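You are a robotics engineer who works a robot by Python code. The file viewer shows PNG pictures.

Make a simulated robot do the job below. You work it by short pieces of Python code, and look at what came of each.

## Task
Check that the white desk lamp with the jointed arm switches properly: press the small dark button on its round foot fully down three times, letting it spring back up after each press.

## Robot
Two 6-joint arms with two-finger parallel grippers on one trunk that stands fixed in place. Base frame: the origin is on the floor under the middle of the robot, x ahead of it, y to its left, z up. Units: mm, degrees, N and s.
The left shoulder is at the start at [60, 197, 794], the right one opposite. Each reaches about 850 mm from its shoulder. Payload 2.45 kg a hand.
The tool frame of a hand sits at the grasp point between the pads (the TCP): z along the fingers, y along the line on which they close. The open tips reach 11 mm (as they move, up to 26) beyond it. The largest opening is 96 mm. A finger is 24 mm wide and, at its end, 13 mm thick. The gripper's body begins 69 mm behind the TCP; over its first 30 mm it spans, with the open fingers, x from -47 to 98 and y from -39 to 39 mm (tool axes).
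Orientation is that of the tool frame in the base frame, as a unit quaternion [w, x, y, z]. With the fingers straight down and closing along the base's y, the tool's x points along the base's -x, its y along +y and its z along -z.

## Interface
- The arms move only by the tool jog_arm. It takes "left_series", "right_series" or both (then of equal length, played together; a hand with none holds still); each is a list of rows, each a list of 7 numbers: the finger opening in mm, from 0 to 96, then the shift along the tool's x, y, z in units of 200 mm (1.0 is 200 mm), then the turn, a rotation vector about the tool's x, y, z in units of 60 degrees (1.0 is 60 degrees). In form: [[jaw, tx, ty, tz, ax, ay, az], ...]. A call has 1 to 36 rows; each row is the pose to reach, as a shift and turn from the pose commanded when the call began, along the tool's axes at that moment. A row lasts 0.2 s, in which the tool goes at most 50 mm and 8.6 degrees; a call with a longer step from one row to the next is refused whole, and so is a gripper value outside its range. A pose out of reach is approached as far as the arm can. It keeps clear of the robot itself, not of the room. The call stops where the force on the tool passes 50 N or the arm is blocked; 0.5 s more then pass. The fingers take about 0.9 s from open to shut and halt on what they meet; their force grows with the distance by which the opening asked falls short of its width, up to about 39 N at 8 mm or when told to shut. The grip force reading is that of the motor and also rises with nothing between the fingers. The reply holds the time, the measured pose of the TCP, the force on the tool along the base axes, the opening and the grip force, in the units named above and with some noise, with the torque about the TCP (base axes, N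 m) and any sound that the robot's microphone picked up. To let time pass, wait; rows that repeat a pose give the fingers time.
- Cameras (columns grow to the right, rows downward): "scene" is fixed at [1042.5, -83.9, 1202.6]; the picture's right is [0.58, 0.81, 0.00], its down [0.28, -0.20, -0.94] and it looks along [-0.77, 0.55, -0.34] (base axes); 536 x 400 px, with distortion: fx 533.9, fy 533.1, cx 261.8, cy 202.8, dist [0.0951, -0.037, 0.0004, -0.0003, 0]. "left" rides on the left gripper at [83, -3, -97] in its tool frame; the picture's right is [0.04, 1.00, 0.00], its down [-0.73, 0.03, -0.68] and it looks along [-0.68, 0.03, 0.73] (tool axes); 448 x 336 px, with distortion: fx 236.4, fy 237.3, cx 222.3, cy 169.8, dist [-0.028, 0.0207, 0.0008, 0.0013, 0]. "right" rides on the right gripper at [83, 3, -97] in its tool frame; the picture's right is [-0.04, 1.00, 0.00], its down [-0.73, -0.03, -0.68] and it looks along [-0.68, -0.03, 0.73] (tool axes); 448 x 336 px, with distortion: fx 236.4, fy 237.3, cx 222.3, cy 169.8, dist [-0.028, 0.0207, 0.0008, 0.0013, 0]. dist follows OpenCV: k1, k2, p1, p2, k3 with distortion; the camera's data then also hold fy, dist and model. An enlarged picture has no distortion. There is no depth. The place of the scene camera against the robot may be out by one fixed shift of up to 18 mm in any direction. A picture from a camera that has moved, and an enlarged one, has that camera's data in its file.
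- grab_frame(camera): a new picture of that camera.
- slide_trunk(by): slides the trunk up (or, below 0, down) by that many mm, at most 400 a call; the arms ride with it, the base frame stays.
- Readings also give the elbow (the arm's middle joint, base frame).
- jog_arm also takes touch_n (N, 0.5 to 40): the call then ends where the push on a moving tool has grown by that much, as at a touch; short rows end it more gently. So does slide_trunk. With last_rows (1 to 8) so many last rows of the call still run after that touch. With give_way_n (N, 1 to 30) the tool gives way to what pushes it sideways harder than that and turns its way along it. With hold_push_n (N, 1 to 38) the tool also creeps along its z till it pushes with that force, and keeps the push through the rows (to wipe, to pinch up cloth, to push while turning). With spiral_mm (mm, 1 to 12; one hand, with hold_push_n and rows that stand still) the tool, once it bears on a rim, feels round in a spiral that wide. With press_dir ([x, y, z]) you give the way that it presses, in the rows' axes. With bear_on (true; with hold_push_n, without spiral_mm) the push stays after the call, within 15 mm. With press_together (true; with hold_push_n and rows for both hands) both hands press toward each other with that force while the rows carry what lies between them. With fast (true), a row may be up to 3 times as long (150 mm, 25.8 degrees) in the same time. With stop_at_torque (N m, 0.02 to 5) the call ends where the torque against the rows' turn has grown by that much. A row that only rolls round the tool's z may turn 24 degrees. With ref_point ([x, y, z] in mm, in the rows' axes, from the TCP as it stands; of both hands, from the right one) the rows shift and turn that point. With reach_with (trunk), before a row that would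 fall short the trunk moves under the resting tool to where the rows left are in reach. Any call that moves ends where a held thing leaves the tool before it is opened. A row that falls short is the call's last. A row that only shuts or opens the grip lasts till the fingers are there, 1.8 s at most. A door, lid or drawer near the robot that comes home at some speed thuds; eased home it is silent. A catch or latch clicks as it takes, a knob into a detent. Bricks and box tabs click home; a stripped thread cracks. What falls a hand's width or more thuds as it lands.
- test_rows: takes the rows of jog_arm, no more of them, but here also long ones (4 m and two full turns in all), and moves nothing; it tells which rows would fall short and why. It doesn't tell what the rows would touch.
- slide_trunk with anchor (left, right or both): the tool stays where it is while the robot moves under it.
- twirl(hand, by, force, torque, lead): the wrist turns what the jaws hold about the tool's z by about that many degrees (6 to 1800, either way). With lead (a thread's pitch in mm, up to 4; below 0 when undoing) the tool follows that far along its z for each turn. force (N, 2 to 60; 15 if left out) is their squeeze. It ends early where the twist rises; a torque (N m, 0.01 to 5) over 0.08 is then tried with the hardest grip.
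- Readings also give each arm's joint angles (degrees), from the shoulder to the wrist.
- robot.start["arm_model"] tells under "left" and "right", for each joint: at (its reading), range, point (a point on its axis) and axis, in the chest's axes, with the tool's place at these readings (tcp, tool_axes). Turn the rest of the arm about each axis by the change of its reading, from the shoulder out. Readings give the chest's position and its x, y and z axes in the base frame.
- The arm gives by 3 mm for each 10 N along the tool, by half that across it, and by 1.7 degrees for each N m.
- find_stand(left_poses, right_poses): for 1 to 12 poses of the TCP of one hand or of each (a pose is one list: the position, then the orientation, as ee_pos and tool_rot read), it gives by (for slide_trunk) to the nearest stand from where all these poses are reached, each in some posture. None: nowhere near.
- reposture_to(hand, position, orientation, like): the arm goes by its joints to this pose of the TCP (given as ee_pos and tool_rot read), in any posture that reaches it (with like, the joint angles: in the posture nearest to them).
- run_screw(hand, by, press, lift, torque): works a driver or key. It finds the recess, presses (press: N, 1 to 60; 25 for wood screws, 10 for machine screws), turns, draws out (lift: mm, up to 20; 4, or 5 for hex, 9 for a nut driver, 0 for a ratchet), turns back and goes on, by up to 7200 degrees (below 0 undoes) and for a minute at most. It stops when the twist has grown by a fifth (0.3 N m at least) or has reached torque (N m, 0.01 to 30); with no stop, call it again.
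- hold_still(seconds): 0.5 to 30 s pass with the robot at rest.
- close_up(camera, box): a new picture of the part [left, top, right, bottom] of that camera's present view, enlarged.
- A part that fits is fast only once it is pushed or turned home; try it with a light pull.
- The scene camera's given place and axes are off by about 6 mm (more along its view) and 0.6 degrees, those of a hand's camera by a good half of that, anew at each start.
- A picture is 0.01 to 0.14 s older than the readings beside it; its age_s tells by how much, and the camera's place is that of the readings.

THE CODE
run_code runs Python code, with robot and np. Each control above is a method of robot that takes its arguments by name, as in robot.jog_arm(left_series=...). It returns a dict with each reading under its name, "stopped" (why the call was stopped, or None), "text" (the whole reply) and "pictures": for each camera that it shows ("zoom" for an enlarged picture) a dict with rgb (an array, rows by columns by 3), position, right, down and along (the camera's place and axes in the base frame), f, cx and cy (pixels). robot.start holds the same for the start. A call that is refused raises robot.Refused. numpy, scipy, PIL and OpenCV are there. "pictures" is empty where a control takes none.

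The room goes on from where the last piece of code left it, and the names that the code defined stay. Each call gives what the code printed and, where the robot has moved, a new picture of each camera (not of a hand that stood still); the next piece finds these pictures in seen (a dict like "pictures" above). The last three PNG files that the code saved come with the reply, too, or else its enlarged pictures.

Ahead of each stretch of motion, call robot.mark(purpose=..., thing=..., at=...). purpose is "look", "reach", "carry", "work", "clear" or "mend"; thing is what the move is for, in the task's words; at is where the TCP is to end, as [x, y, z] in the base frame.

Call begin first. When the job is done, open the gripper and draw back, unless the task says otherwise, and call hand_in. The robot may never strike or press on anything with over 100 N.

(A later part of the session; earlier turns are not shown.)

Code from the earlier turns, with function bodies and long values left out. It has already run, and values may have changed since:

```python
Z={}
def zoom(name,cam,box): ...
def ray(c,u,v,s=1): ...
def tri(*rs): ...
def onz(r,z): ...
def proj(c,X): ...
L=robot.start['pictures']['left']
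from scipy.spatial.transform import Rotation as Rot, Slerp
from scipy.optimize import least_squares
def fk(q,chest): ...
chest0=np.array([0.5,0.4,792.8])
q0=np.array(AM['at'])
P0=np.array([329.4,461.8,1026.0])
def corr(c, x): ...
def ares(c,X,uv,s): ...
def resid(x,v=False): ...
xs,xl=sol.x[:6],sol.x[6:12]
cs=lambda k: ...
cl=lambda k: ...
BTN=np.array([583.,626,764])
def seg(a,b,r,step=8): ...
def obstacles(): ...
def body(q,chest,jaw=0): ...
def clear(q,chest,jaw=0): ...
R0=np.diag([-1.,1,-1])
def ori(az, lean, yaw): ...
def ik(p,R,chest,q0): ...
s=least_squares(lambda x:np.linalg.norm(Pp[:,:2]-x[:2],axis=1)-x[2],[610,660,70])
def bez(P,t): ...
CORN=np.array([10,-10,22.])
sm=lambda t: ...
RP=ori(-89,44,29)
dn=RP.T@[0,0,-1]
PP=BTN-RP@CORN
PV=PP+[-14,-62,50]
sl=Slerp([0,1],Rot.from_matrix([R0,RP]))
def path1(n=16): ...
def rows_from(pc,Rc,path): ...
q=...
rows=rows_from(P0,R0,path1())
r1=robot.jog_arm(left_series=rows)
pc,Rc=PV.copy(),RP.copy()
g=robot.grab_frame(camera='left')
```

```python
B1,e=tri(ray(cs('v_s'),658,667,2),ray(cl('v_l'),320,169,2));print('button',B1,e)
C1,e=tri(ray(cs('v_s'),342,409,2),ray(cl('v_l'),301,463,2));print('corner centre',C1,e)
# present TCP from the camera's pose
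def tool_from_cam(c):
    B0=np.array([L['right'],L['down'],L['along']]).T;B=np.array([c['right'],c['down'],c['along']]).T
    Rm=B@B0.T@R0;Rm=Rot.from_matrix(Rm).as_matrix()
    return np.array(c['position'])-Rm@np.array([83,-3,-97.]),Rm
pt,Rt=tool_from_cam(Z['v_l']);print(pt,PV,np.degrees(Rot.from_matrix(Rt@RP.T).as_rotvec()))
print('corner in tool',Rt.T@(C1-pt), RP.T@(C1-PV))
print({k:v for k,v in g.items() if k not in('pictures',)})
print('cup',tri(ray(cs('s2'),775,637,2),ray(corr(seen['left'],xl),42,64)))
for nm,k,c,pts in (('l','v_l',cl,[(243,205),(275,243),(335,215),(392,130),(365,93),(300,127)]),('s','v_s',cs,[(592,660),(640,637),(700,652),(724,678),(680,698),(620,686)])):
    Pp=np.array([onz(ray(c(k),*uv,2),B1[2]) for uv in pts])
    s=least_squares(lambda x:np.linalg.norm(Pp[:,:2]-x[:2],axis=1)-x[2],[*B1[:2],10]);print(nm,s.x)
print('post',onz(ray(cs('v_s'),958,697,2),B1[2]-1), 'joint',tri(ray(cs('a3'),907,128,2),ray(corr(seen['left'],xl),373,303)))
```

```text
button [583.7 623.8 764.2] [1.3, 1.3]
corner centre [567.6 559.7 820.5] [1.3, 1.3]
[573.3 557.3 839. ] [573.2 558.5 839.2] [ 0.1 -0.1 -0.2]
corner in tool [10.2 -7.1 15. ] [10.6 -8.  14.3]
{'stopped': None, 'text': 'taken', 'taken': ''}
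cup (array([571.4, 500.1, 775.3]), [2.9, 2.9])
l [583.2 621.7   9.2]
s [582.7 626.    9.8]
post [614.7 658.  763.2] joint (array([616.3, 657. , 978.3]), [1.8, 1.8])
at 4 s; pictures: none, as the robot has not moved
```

```python
PT=PV+(B1-C1)+[0,0,3.3]   # commanded TCP at first touch
PH=PT+[0,0,7]
q=np.array(r1['left_joint angles'])
path=[(0,bez([PV,PH+[-3,-14,16],PH],sm(i/6)),RP) for i in range(1,7)]
for j,p,R in path+[(0,PT-[0,0,3],RP)]:
    q,e=ik(p,R,chest0,q);print(p,q,round(e),clear(q,chest0)[:5])
robot.mark(purpose='reach',thing="the small dark button on the lamp's round foot",at=[float(v) for v in PH])
r2=robot.jog_arm(left_series=rows_from(pc,Rc,path));pc=PH.copy()
def brief(r): print({k:r[k] for k in r if k in('stopped','clock','left_ee_pos','left_ft_force','left_moment','left_elbow','chest position') or 'sound' in k or 'mean' in k or 'hear' in k})
brief(r2)
zoom('h_l','left',[170,80,280,162])
zoom('h_s','scene',[410,250,490,310])
```

```text
[575.1 565.7 834.8] [ 14.4  41.7   0.   48.4 -63.4  77.7  22.4] 0 [(49, 'fing', 'cup'), (58, 'fore', 'head'), (62, 'cam', 'glass'), (63, 'fing', 'post'), (65, 'grip', 'cup')]
[579.4 582.1 824.6] [ 16.2  44.3   0.   44.3 -62.9  76.8  20.2] 0 [(47, 'fing', 'post'), (53, 'cam', 'glass'), (53, 'fing', 'cup'), (54, 'fore', 'head'), (54, 'grip', 'cup')]
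[583.8 599.6 812.7] [ 18.1  47.6   0.   38.9 -62.2  76.1  17.4] 0 [(30, 'fing', 'post'), (44, 'grip', 'cup'), (46, 'cam', 'glass'), (53, 'fore', 'head'), (56, 'fing', 'cup')]
[587.1 613.  802.4] [ 19.6  50.7   0.   33.8 -61.5  75.7  14.9] 0 [(18, 'fing', 'post'), (39, 'grip', 'cup'), (43, 'cam', 'glass'), (50, 'cam', 'cup'), (54, 'fore', 'head')]
[588.8 620.4 795.6] [ 20.4  52.7   0.   30.6 -61.   75.6  13.4] 0 [(11, 'fing', 'post'), (36, 'grip', 'cup'), (41, 'cam', 'glass'), (45, 'cam', 'cup'), (48, 'grip', 'post')]
[589.3 622.6 793.2] [ 20.7  53.3   0.   29.7 -60.9  75.5  12.9] 0 [(10, 'fing', 'post'), (35, 'grip', 'cup'), (41, 'cam', 'glass'), (43, 'cam', 'cup'), (46, 'grip', 'post')]
[589.3 622.6 783.2] [ 21.   52.8   0.   32.6 -61.4  74.1  15. ] 0 [(10, 'fing', 'post'), (28, 'grip', 'cup'), (33, 'cam', 'glass'), (35, 'cam', 'cup'), (41, 'wrist', 'cup')]
{'stopped': None, 'clock': 5.6, 'left_ee_pos': [588.9, 621.2, 795.6], 'left_ft_force': [-0.6, 0.5, 0.2], 'left_moment': [0.01, -0.02, -0.01], 'left_elbow': [329.7, 352.6, 922.8], 'chest position': [0.5, 0.4, 792.8]}
at 6 s; pictures: scene, left, h_l.png, h_s.png
```

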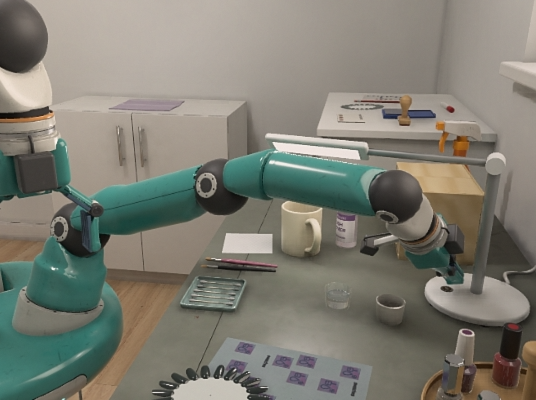

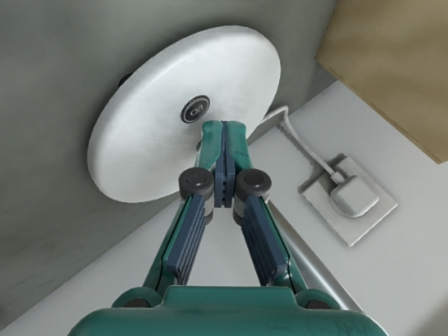

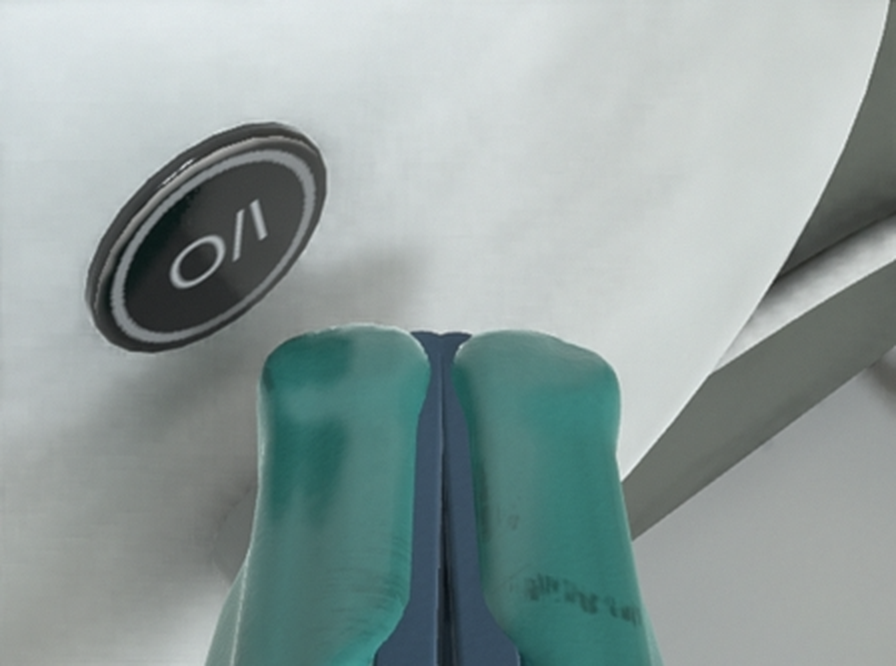

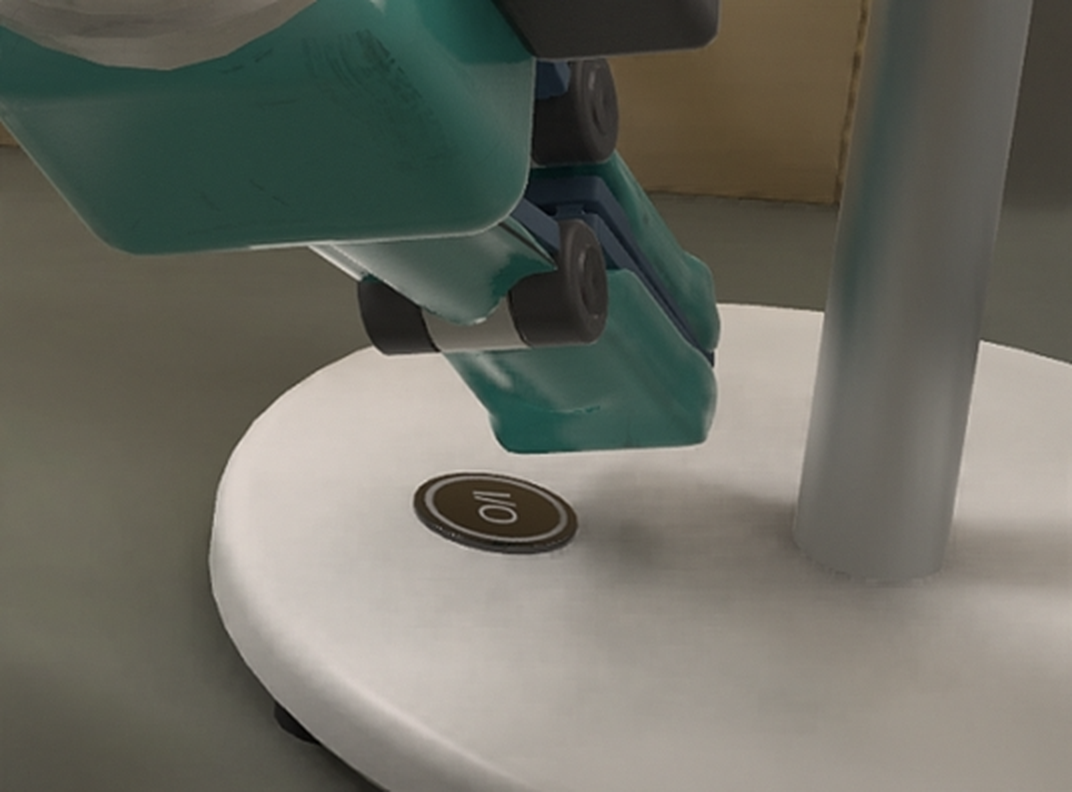

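```python
B2,e=tri(ray(cs('h_s'),496,508,2),ray(cl('h_l'),215,247,2));print('button',B2,e)
C2,e=tri(ray(cs('h_s'),519,430,2),ray(cl('h_l'),301,383,2));print('corner centre',C2,e, B2-C2)
pt,Rt=tool_from_cam(Z['h_l']);print(pt,PH)
print(tri(ray(cl('v_l'),320,169,2),ray(cl('h_l'),215,247,2)))
zoom('ref0','scene',[250,100,536,345])
```

```text
button [583.1 625.4 764.2] [0.4, 0.4]
corner centre [584.8 625.4 775.8] [0.5, 0.5] [ -1.7  -0.  -11.7]
[590.2 622.9 795.3] [589.3 622.6 793.2]
(array([588.6, 633.6, 756.7]), [0.8, 0.8])
at 6 s; pictures: ref0.png
```

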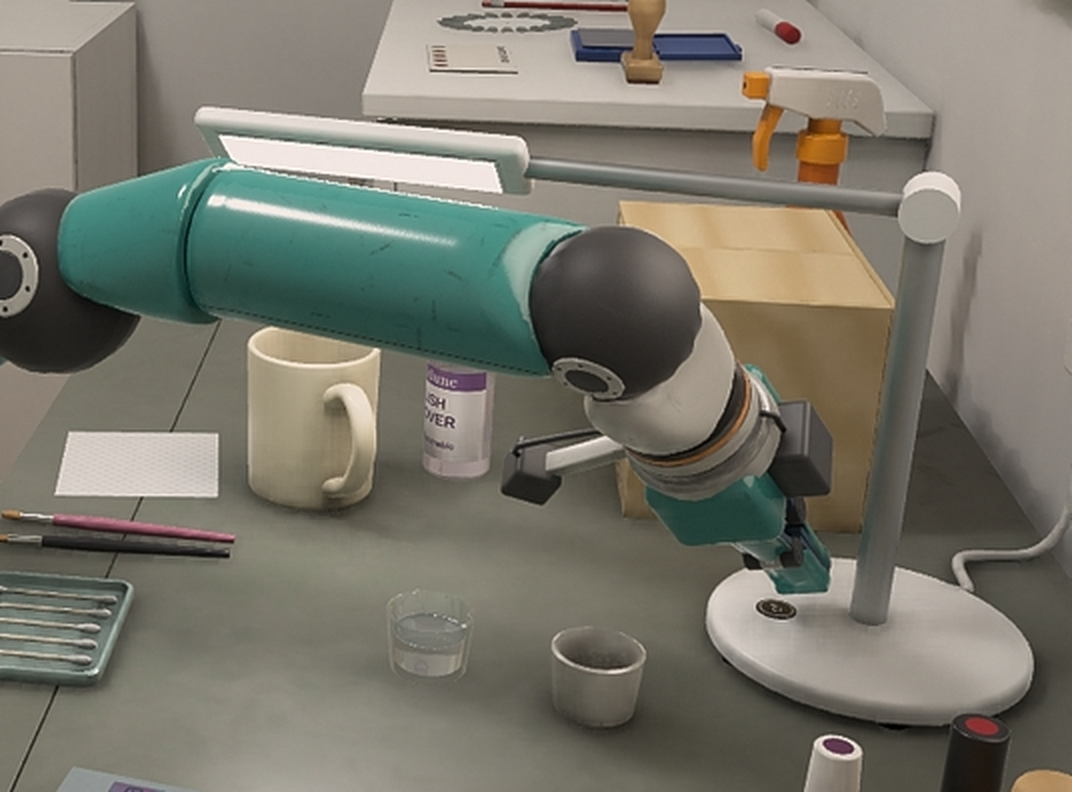

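```python
PH2=PH+[-2.2,-0.5,0]
robot.mark(purpose='work',thing="the small dark button on the lamp's round foot (first press)",at=[float(v) for v in PH2-[0,0,11]])
deps=[3,5.5,7]+list(np.arange(7.8,16.7,0.8))
path=[(0,PH2-[0,0,d],RP) for d in deps]
r3=robot.jog_arm(left_series=rows_from(pc,Rc,path),touch_n=8)
print(r3['text'])
zoom('p1_l','left',[170,80,280,162])
zoom('p1_s','scene',[424,273,468,306])
```

```text
clock: 8.6
left_ee_pos: [588.8, 623.0, 785.8]
left_tool_rot: [0.093, -0.232, 0.897, 0.366]
left_ft_force: [1.9, -0.2, 2.3]
left_moment: [-0.03, -0.01, -0.04]
left_gripper_width: 0.0
left_grasp_force: 30.3
left_joint angles: [20.9, 51.2, 0.0, 35.2, -61.9, 73.1, 16.2]
left_elbow: [324.1, 355.3, 927.4]
right_ee_pos: [479.4, 34.0, 946.6]
right_tool_rot: [-0.001, 0.001, 1.0, 0.0]
right_ft_force: [-0.6, -1.0, -0.9]
right_moment: [0.0, -0.02, -0.02]
right_gripper_width: 96.2
right_grasp_force: 0.0
right_joint angles: [-39.4, 45.1, 0.0, 39.4, -16.1, 107.8, 36.1]
right_elbow: [261.2, -109.8, 1051.2]
left joints allow a turn about the tool's z of: [180.0, -150.0]
trunk travel left (down, up): [-269.0, 321.0]
chest position: [0.5, 0.3, 792.8]
chest axes: [[1.0, 0.0, -0.0007], [0.0, 1.0, 0.0001], [0.0007, -0.0001, 1.0]]
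heard: click
stopped in row 12 (left hand): the force on the tool changed by as much as was asked; the commanded pose now lies on the row's line, as far along as the tool got
at 9 s; pictures: scene, left, p1_l.png, p1_s.png
```

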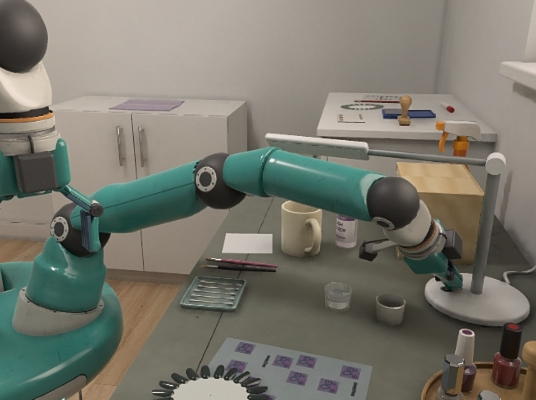

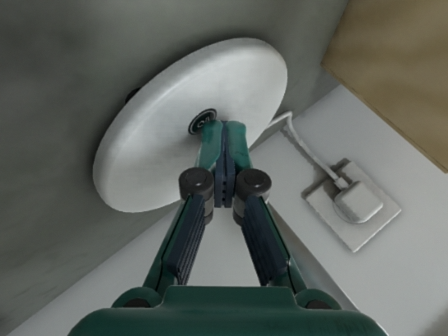

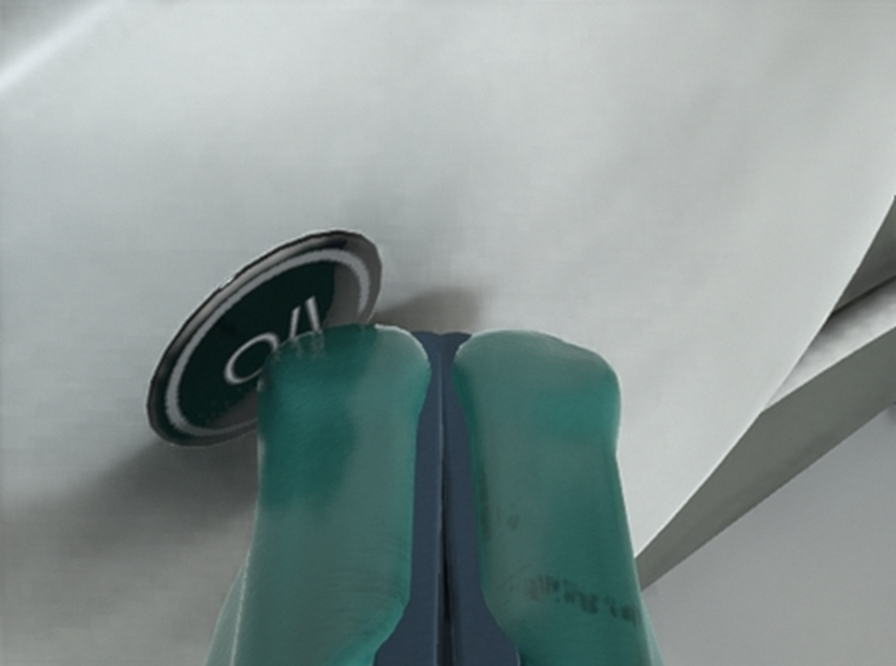

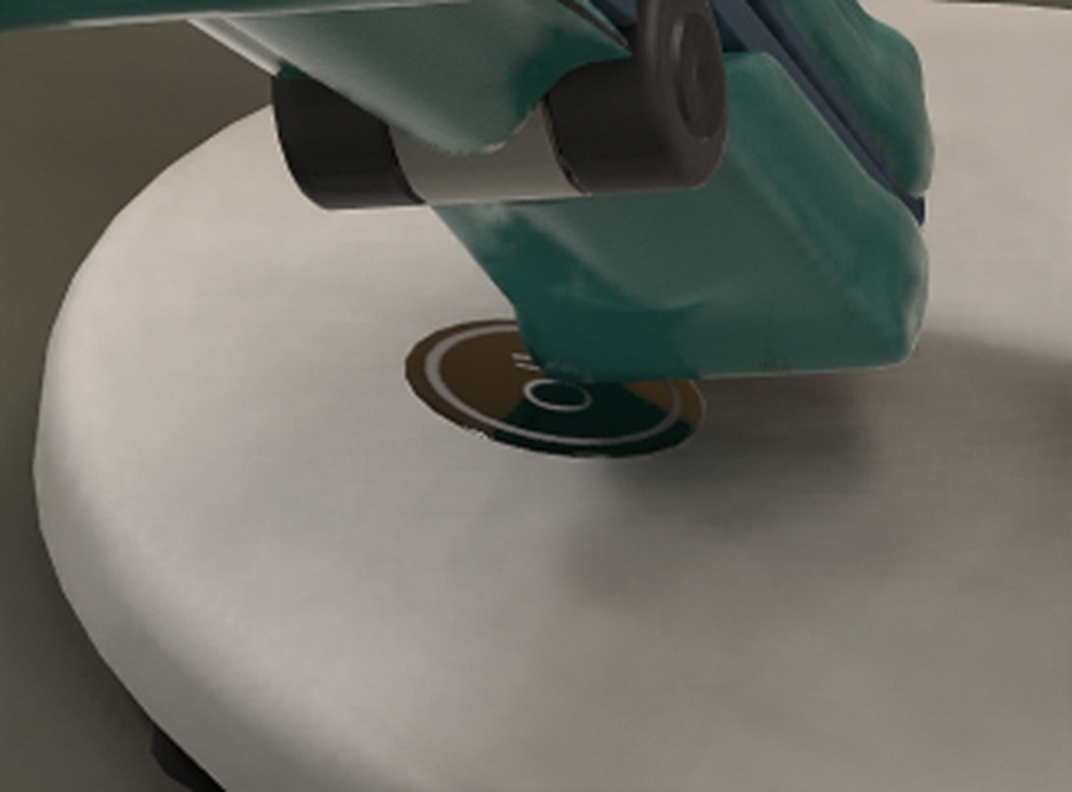

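```python
def vrows(zs): return rows_from(np.zeros(3),RP,[(0,np.array([0,0,z]),RP) for z in zs])
robot.mark(purpose='work',thing="the small dark button (let it spring back)",at=[588.5,623.,791.5])
r4=robot.jog_arm(left_series=vrows([3,6]))
brief(r4);print([l for l in r4['text'].split('\n') if 'heard' in l])
zoom('u1_l','left',[170,80,280,162])
zoom('u1_s','scene',[424,273,468,306])
zoom('ref1','scene',[250,100,536,345])
```

```text
{'stopped': None, 'clock': 10.4, 'left_ee_pos': [585.7, 621.7, 793.3], 'left_ft_force': [0.2, -0.3, -0.3], 'left_moment': [0.0, 0.0, 0.02], 'left_elbow': [325.9, 352.9, 931.1], 'chest position': [0.5, 0.4, 792.8]}
[]
at 10 s; pictures: scene, left, u1_l.png, u1_s.png, ref1.png
```

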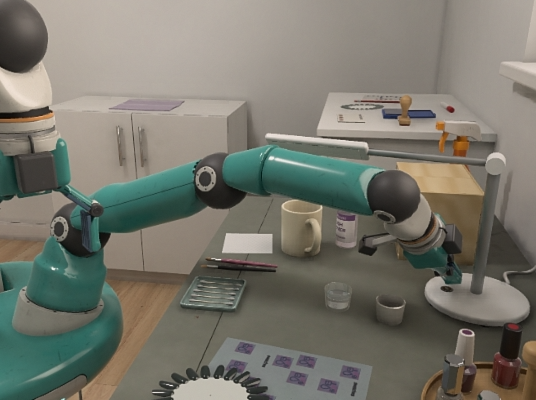

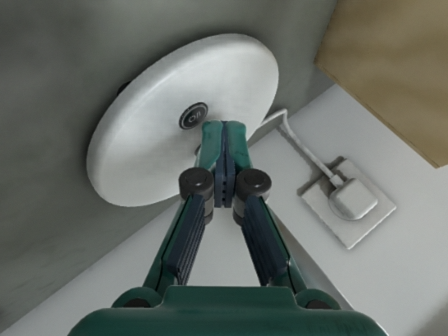

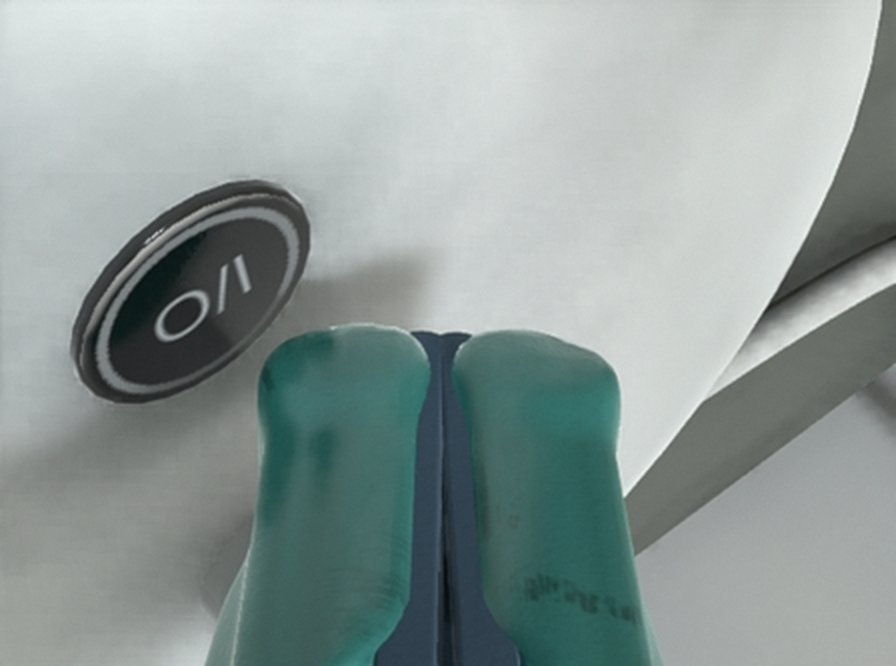

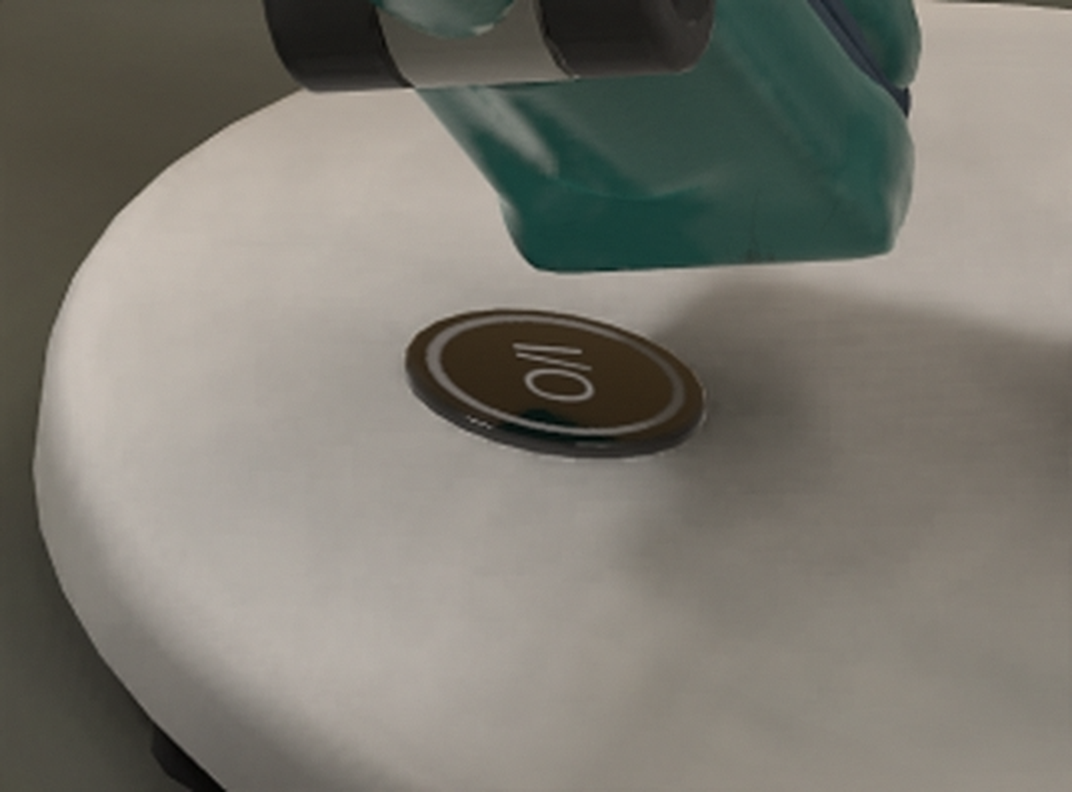

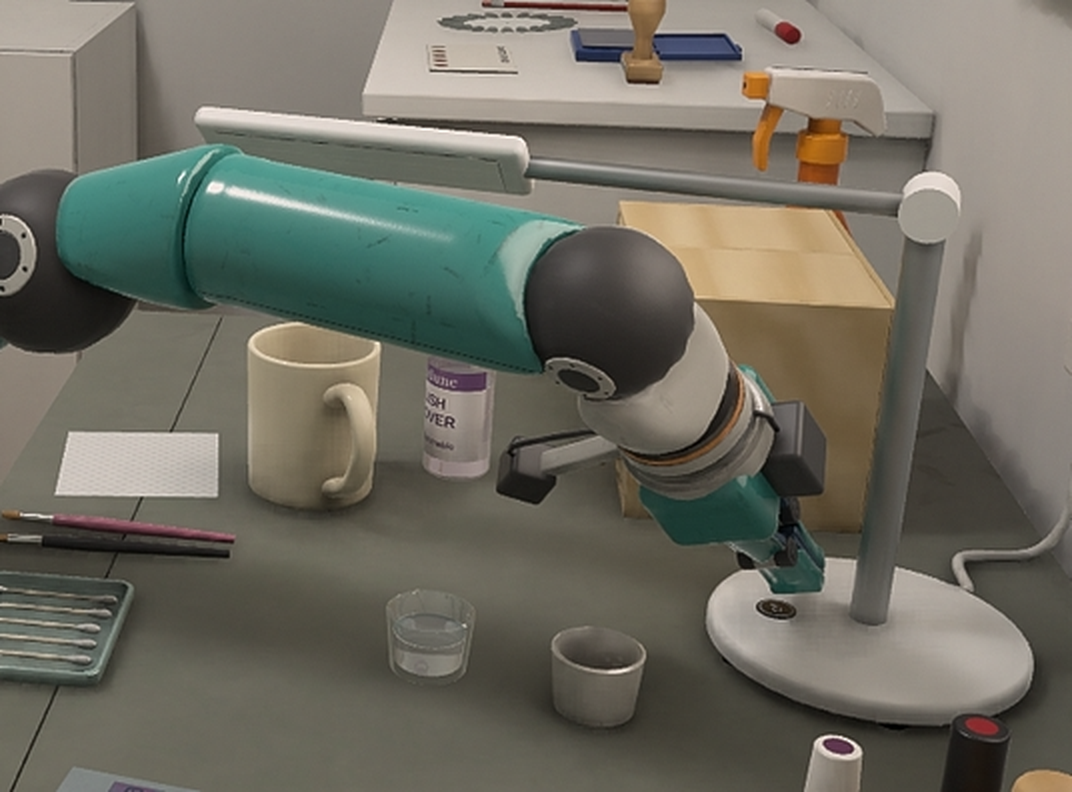

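```python
robot.mark(purpose='work',thing="the small dark button on the lamp's round foot (second press and release)",at=[587.,622.,792.5])
zs=[-2.5,-4.5]+list(-np.arange(5.3,13.4,0.8)); zs+= [zs[-1]+3,zs[-1]+6]
r5=robot.jog_arm(left_series=vrows(zs),touch_n=8,last_rows=2)
brief(r5);print(r5['text'].split('\n')[-3:])
zoom('u2_l','left',[170,80,280,162])
zoom('u2_s','scene',[424,273,468,306])
zoom('ref2','scene',[250,100,536,345])
```

```text
{'stopped': None, 'clock': 14.3, 'left_ee_pos': [586.7, 621.6, 792.3], 'left_ft_force': [-0.2, -1.2, 0.4], 'left_moment': [0.03, 0.01, 0.02], 'left_elbow': [323.4, 354.5, 933.6], 'chest position': [0.6, 0.4, 792.8], 'heard': 'click'}
['chest position: [0.6, 0.4, 792.8]', 'chest axes: [[1.0, 0.0, -0.0007], [0.0, 1.0, 0.0], [0.0007, 0.0, 1.0]]', 'heard: click']
at 14 s; pictures: scene, u2_l.png, u2_s.png, ref2.png
```

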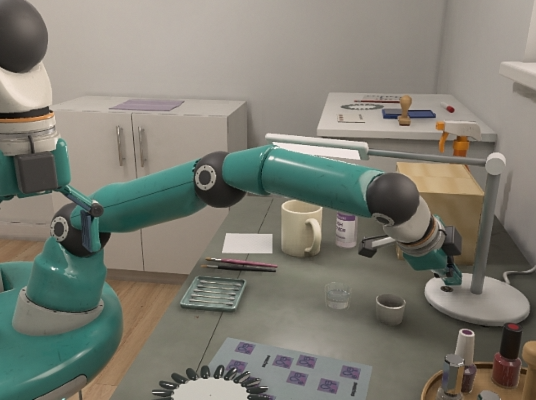

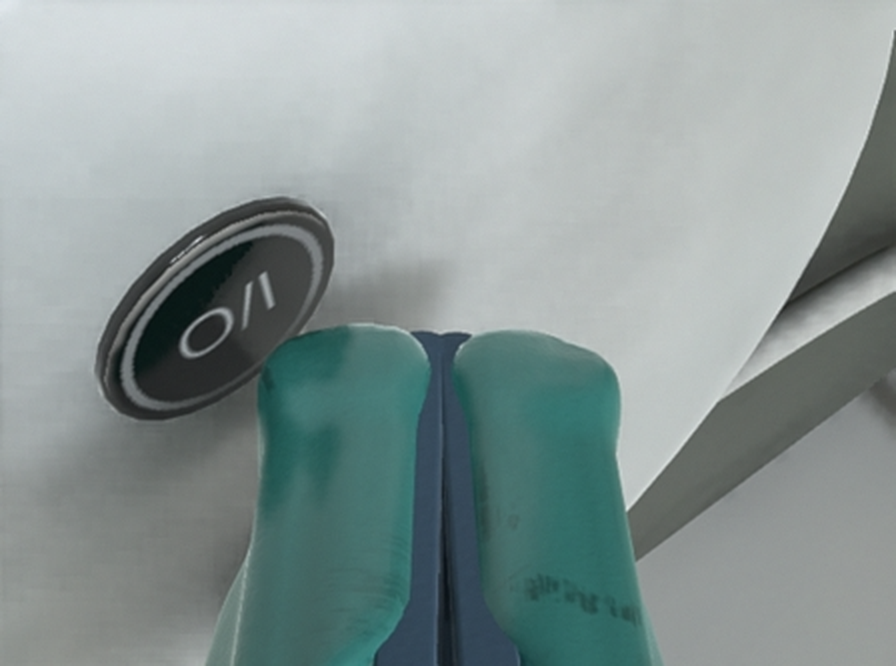

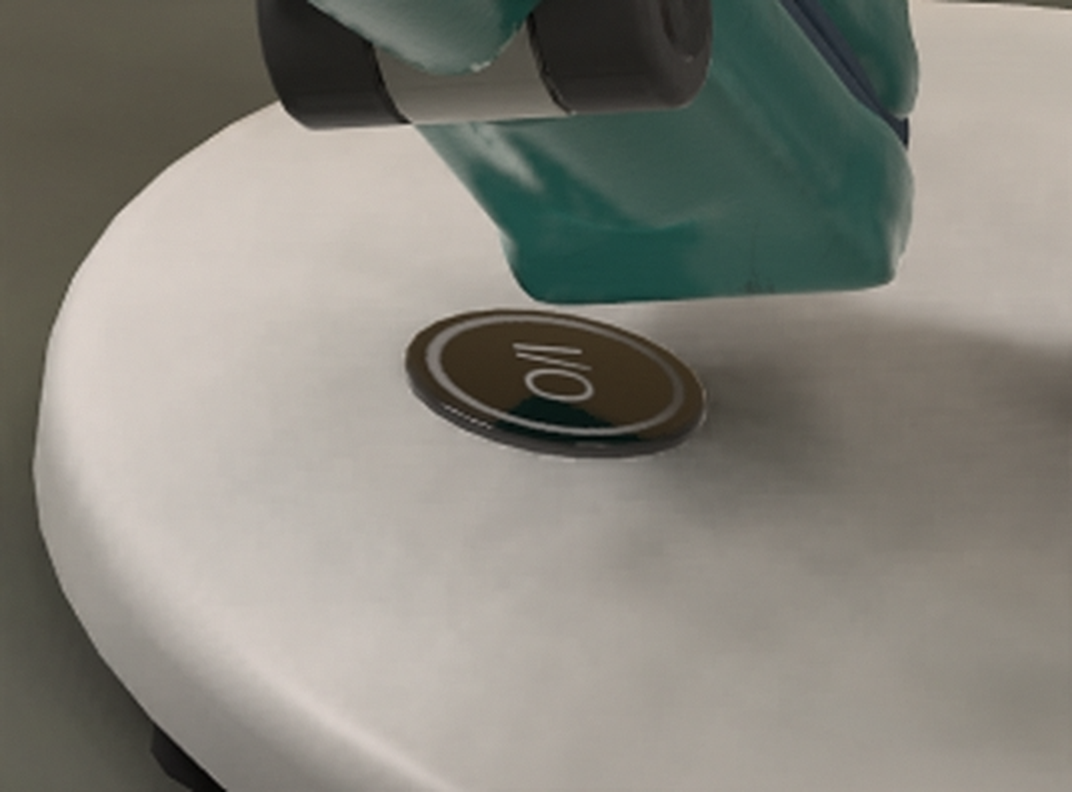

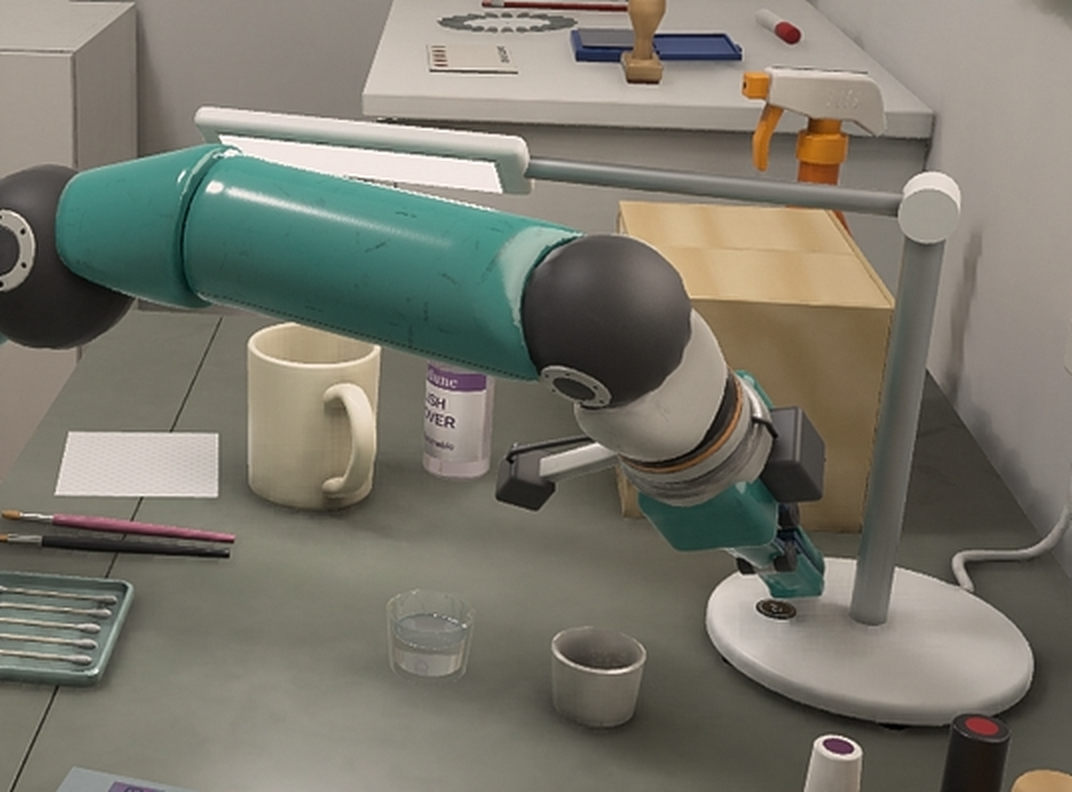

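```python
print(r5['text'])
robot.mark(purpose='work',thing="the small dark button on the lamp's round foot (third press and release)",at=[587.,622.,792.])
zs=[-2,-3.5]+list(-np.arange(4.3,12.4,0.8)); zs+= [zs[-1]+3,zs[-1]+6]
r6=robot.jog_arm(left_series=vrows(zs),touch_n=8,last_rows=2)
print(r6['text'])
zoom('u3_l','left',[170,80,280,162])
zoom('u3_s','scene',[424,273,468,306])
zoom('ref3','scene',[250,100,536,345])
```

```text
clock: 14.3
left_ee_pos: [586.7, 621.6, 792.3]
left_tool_rot: [0.09, -0.231, 0.896, 0.368]
left_ft_force: [-0.2, -1.2, 0.4]
left_moment: [0.03, 0.01, 0.02]
left_gripper_width: 0.0
left_grasp_force: 30.3
left_joint angles: [20.7, 50.9, 0.0, 34.9, -61.9, 73.7, 15.6]
left_elbow: [323.4, 354.5, 933.6]
right_ee_pos: [479.5, 34.1, 946.5]
right_tool_rot: [-0.001, 0.001, 1.0, 0.0]
right_ft_force: [0.1, 0.6, 0.2]
right_moment: [-0.02, 0.01, 0.02]
right_gripper_width: 96.2
right_grasp_force: 0.1
right_joint angles: [-39.4, 45.1, 0.0, 39.4, -16.1, 107.8, 36.1]
right_elbow: [261.2, -109.8, 1051.2]
left joints allow a turn about the tool's z of: [180.0, -150.0]
a touch in row 12; it went on from row 14
trunk travel left (down, up): [-269.0, 321.0]
chest position: [0.6, 0.4, 792.8]
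chest axes: [[1.0, 0.0, -0.0007], [0.0, 1.0, 0.0], [0.0007, 0.0, 1.0]]
heard: click
clock: 17.7
left_ee_pos: [588.7, 620.8, 791.3]
left_tool_rot: [0.089, -0.23, 0.897, 0.366]
left_ft_force: [-0.9, -0.9, 0.3]
left_moment: [0.0, 0.02, 0.04]
left_gripper_width: 0.0
left_grasp_force: 30.5
left_joint angles: [20.6, 51.6, 0.0, 33.3, -61.6, 74.4, 14.7]
left_elbow: [324.9, 354.2, 926.5]
right_ee_pos: [479.4, 34.1, 946.5]
right_tool_rot: [-0.001, 0.001, 1.0, 0.0]
right_ft_force: [0.0, 0.2, -0.4]
right_moment: [-0.02, 0.0, 0.02]
right_gripper_width: 96.2
right_grasp_force: 0.1
right_joint angles: [-39.4, 45.1, 0.0, 39.4, -16.1, 107.8, 36.1]
right_elbow: [261.2, -109.8, 1051.2]
left joints allow a turn about the tool's z of: [180.0, -150.0]
a touch in row 12; it went on from row 14
trunk travel left (down, up): [-269.0, 321.0]
chest position: [0.6, 0.4, 792.8]
chest axes: [[1.0, 0.0, -0.0007], [0.0, 1.0, 0.0], [0.0007, 0.0, 1.0]]
heard: click
at 18 s; pictures: scene, u3_l.png, u3_s.png, ref3.png
```

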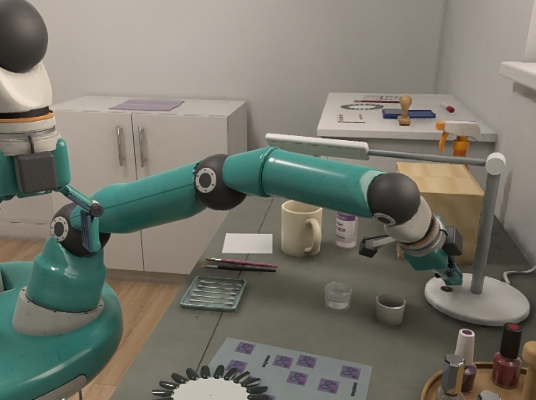

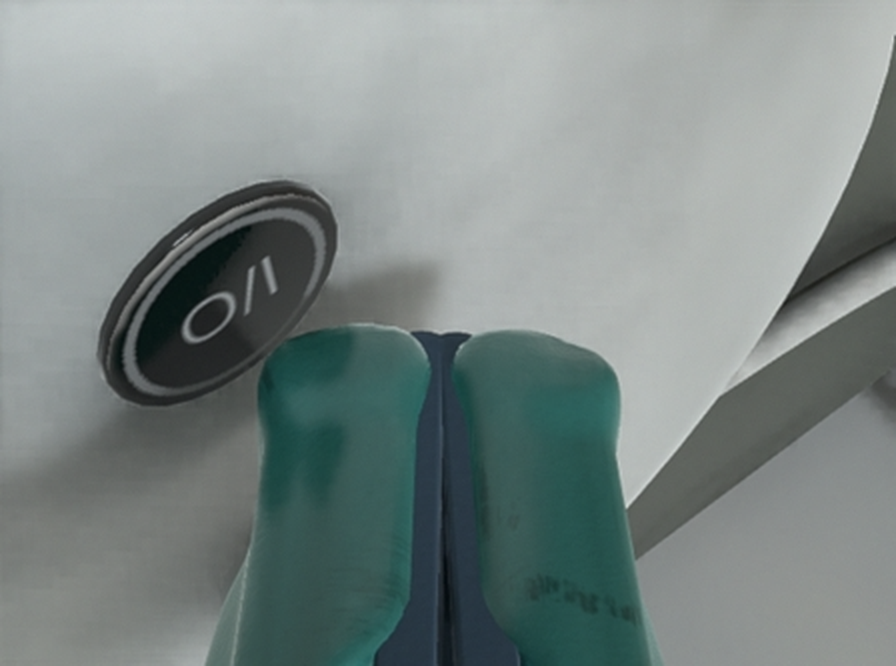

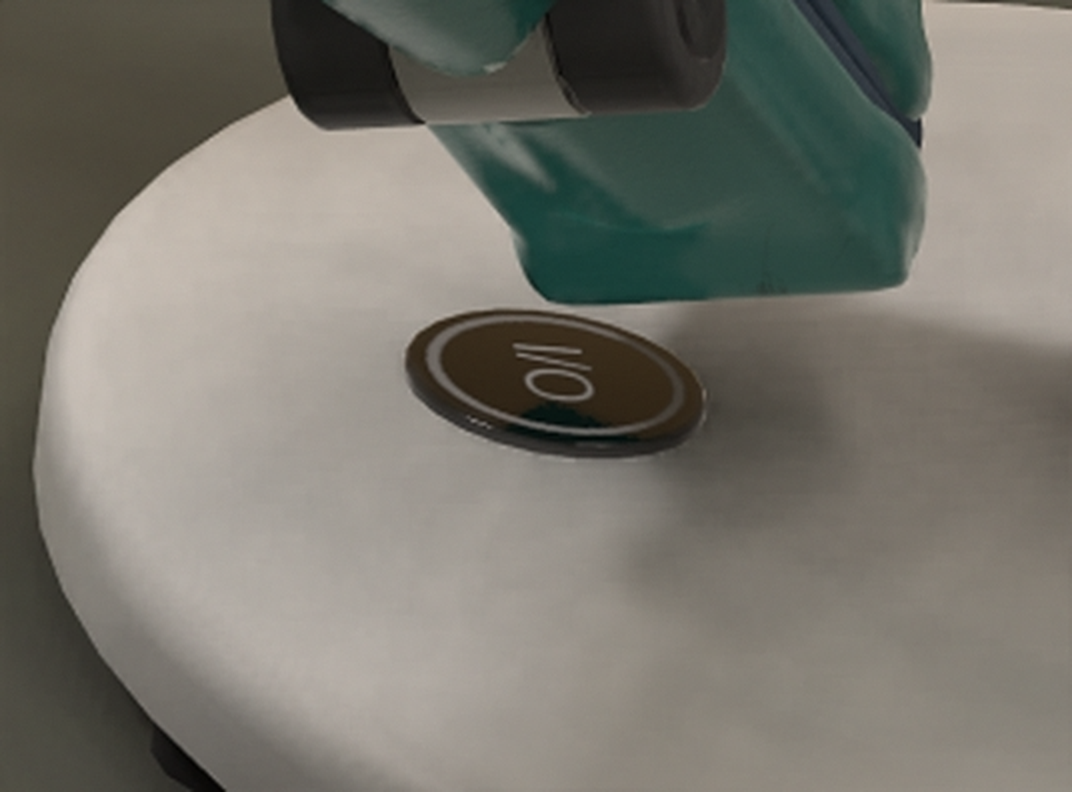

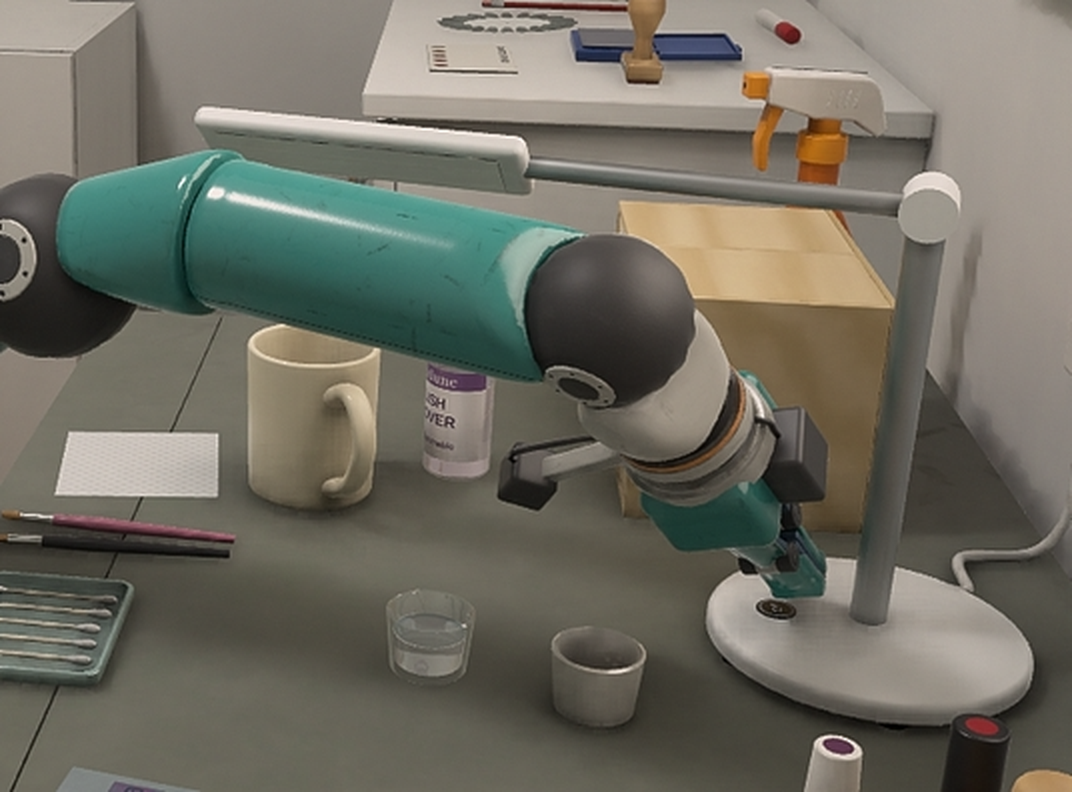

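```python
pc=np.array([587.1,622.1,790.5]);PE=np.array([545.,465,925])
n=10;path=[]
for i in range(1,n+1):
    t=sm(i/n)
    path.append((96*np.clip((i-5)/4,0,1),bez([pc,pc+[-14,-70,70],PE],t),RP))
q=np.array(r6['left_joint angles']);ok=True
for j,p,R in path:
    q,e=ik(p,R,chest0,q);c=clear(q,chest0,j);print(round(j),p,round(e),c[:2]);ok&=c[0][0]>10 and e<2
if ok:
    robot.mark(purpose='clear',thing="the white desk lamp",at=PE.tolist())
    r7=robot.jog_arm(left_series=rows_from(pc,RP,path));print(r7['text'])
    zoom('end_b','scene',[424,273,468,306])
    zoom('end','scene',[250,100,536,345])
```

```text
0 [586.3 618.2 794.4] 0 [(15, 'fing', 'post'), (34, 'grip', 'cup')]
0 [584.  607.4 805. ] 0 [(24, 'fing', 'post'), (39, 'grip', 'cup')]
0 [580.4 591.1 820.5] 0 [(39, 'fing', 'post'), (50, 'grip', 'cup')]
0 [575.5 570.7 839.1] 0 [(56, 'fing', 'cup'), (57, 'fore', 'head')]
0 [569.6 547.8 859.1] 0 [(56, 'fing', 'cup'), (68, 'fore', 'head')]
24 [563.  524.2 878.9] 0 [(54, 'fing', 'cup'), (81, 'fore', 'head')]
48 [556.5 501.8 896.9] 0 [(63, 'fing', 'cup'), (87, 'fing', 'glass')]
72 [550.7 482.9 911.5] 0 [(75, 'fing', 'cup'), (78, 'fing', 'larm')]
96 [546.6 469.9 921.4] 0 [(69, 'fing', 'head'), (74, 'fing', 'larm')]
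96 [545. 465. 925.] 0 [(69, 'fing', 'head'), (76, 'fing', 'larm')]
clock: 20.0
left_ee_pos: [544.5, 466.5, 926.3]
left_tool_rot: [0.088, -0.234, 0.896, 0.366]
left_ft_force: [-0.7, -1.2, -0.5]
left_moment: [-0.02, 0.0, -0.02]
left_gripper_width: 96.1
left_grasp_force: 0.1
left_joint angles: [0.8, 30.9, 0.0, 57.1, -64.2, 90.7, 26.8]
left_elbow: [264.8, 290.7, 1044.9]
right_ee_pos: [479.4, 34.1, 946.5]
right_tool_rot: [-0.001, 0.001, 1.0, 0.0]
right_ft_force: [0.6, 0.7, -0.1]
right_moment: [-0.01, -0.02, 0.02]
right_gripper_width: 96.2
right_grasp_force: 0.0
right_joint angles: [-39.4, 45.1, 0.0, 39.4, -16.1, 107.8, 36.1]
right_elbow: [261.2, -109.8, 1051.2]
left joints allow a turn about the tool's z of: [190.0, -140.0]
trunk travel left (down, up): [-269.0, 321.0]
chest position: [0.5, 0.4, 792.8]
chest axes: [[1.0, 0.0, -0.0007], [0.0, 1.0, 0.0], [0.0007, 0.0, 1.0]]
at 20 s; pictures: scene, left, end_b.png, end.png
```

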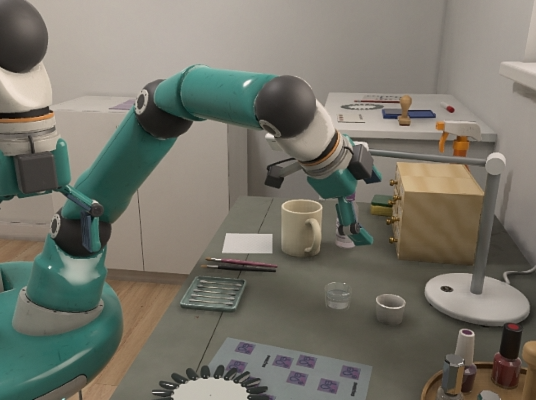

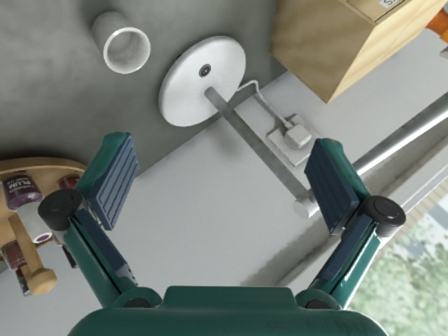

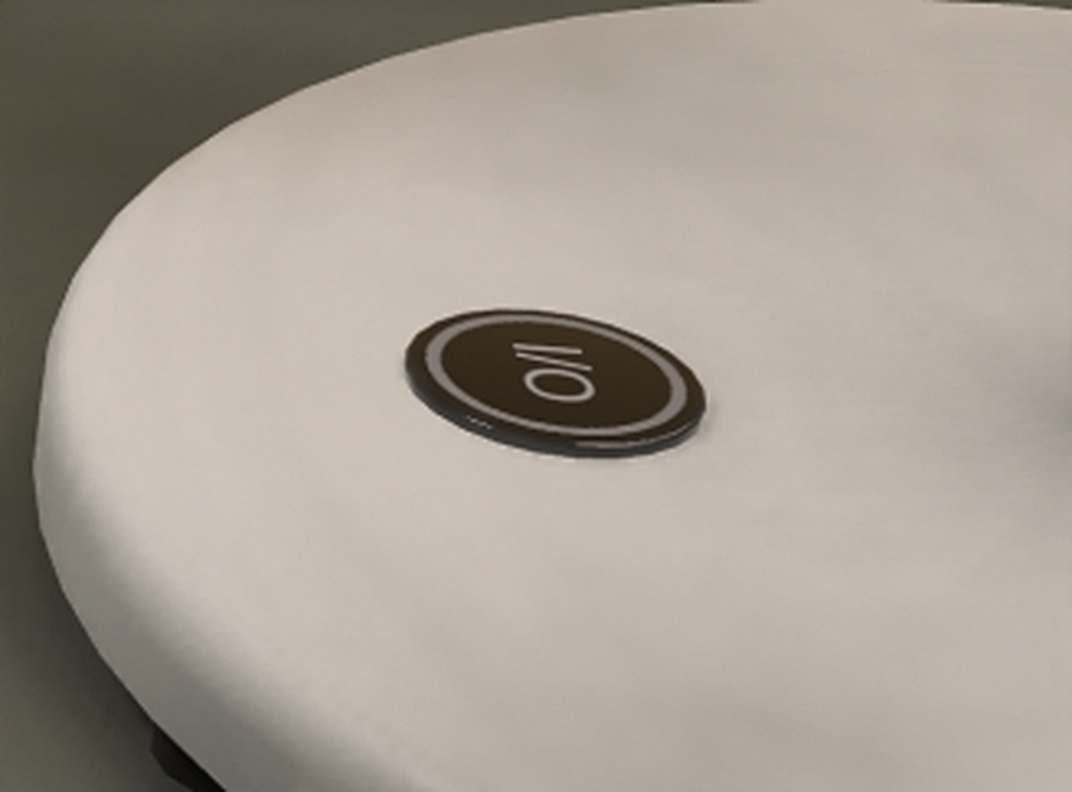

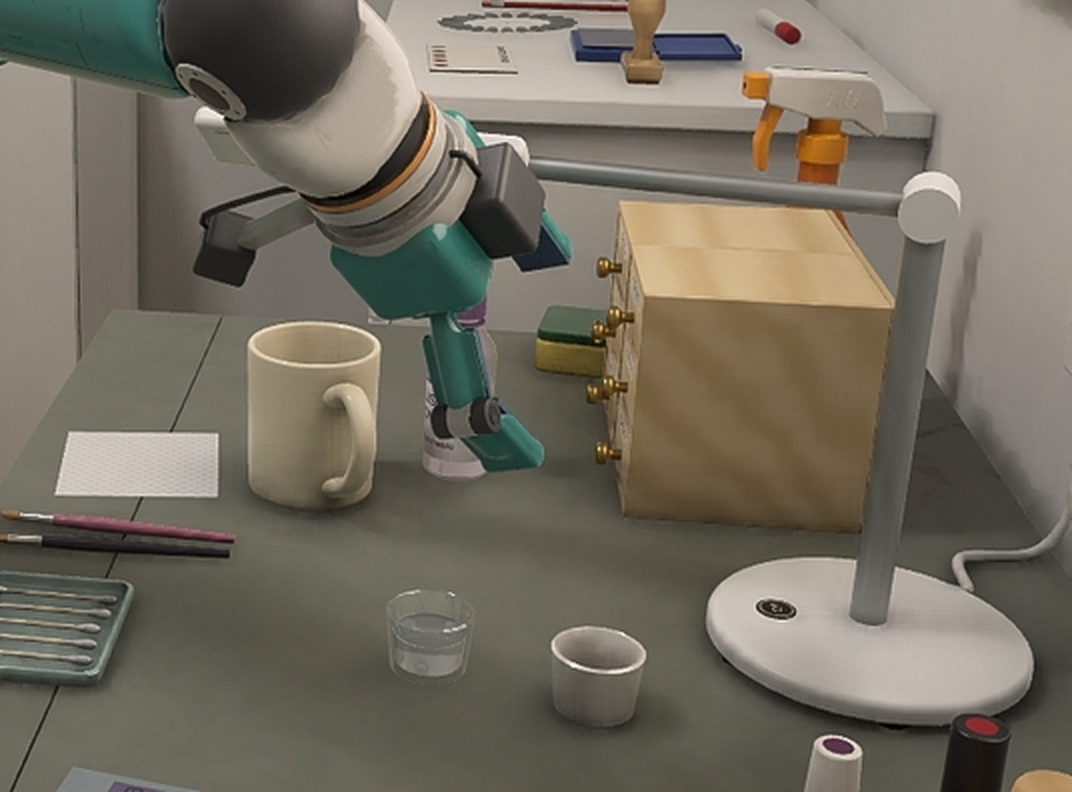

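Request:
hand_in()

```text
Handed in.
```

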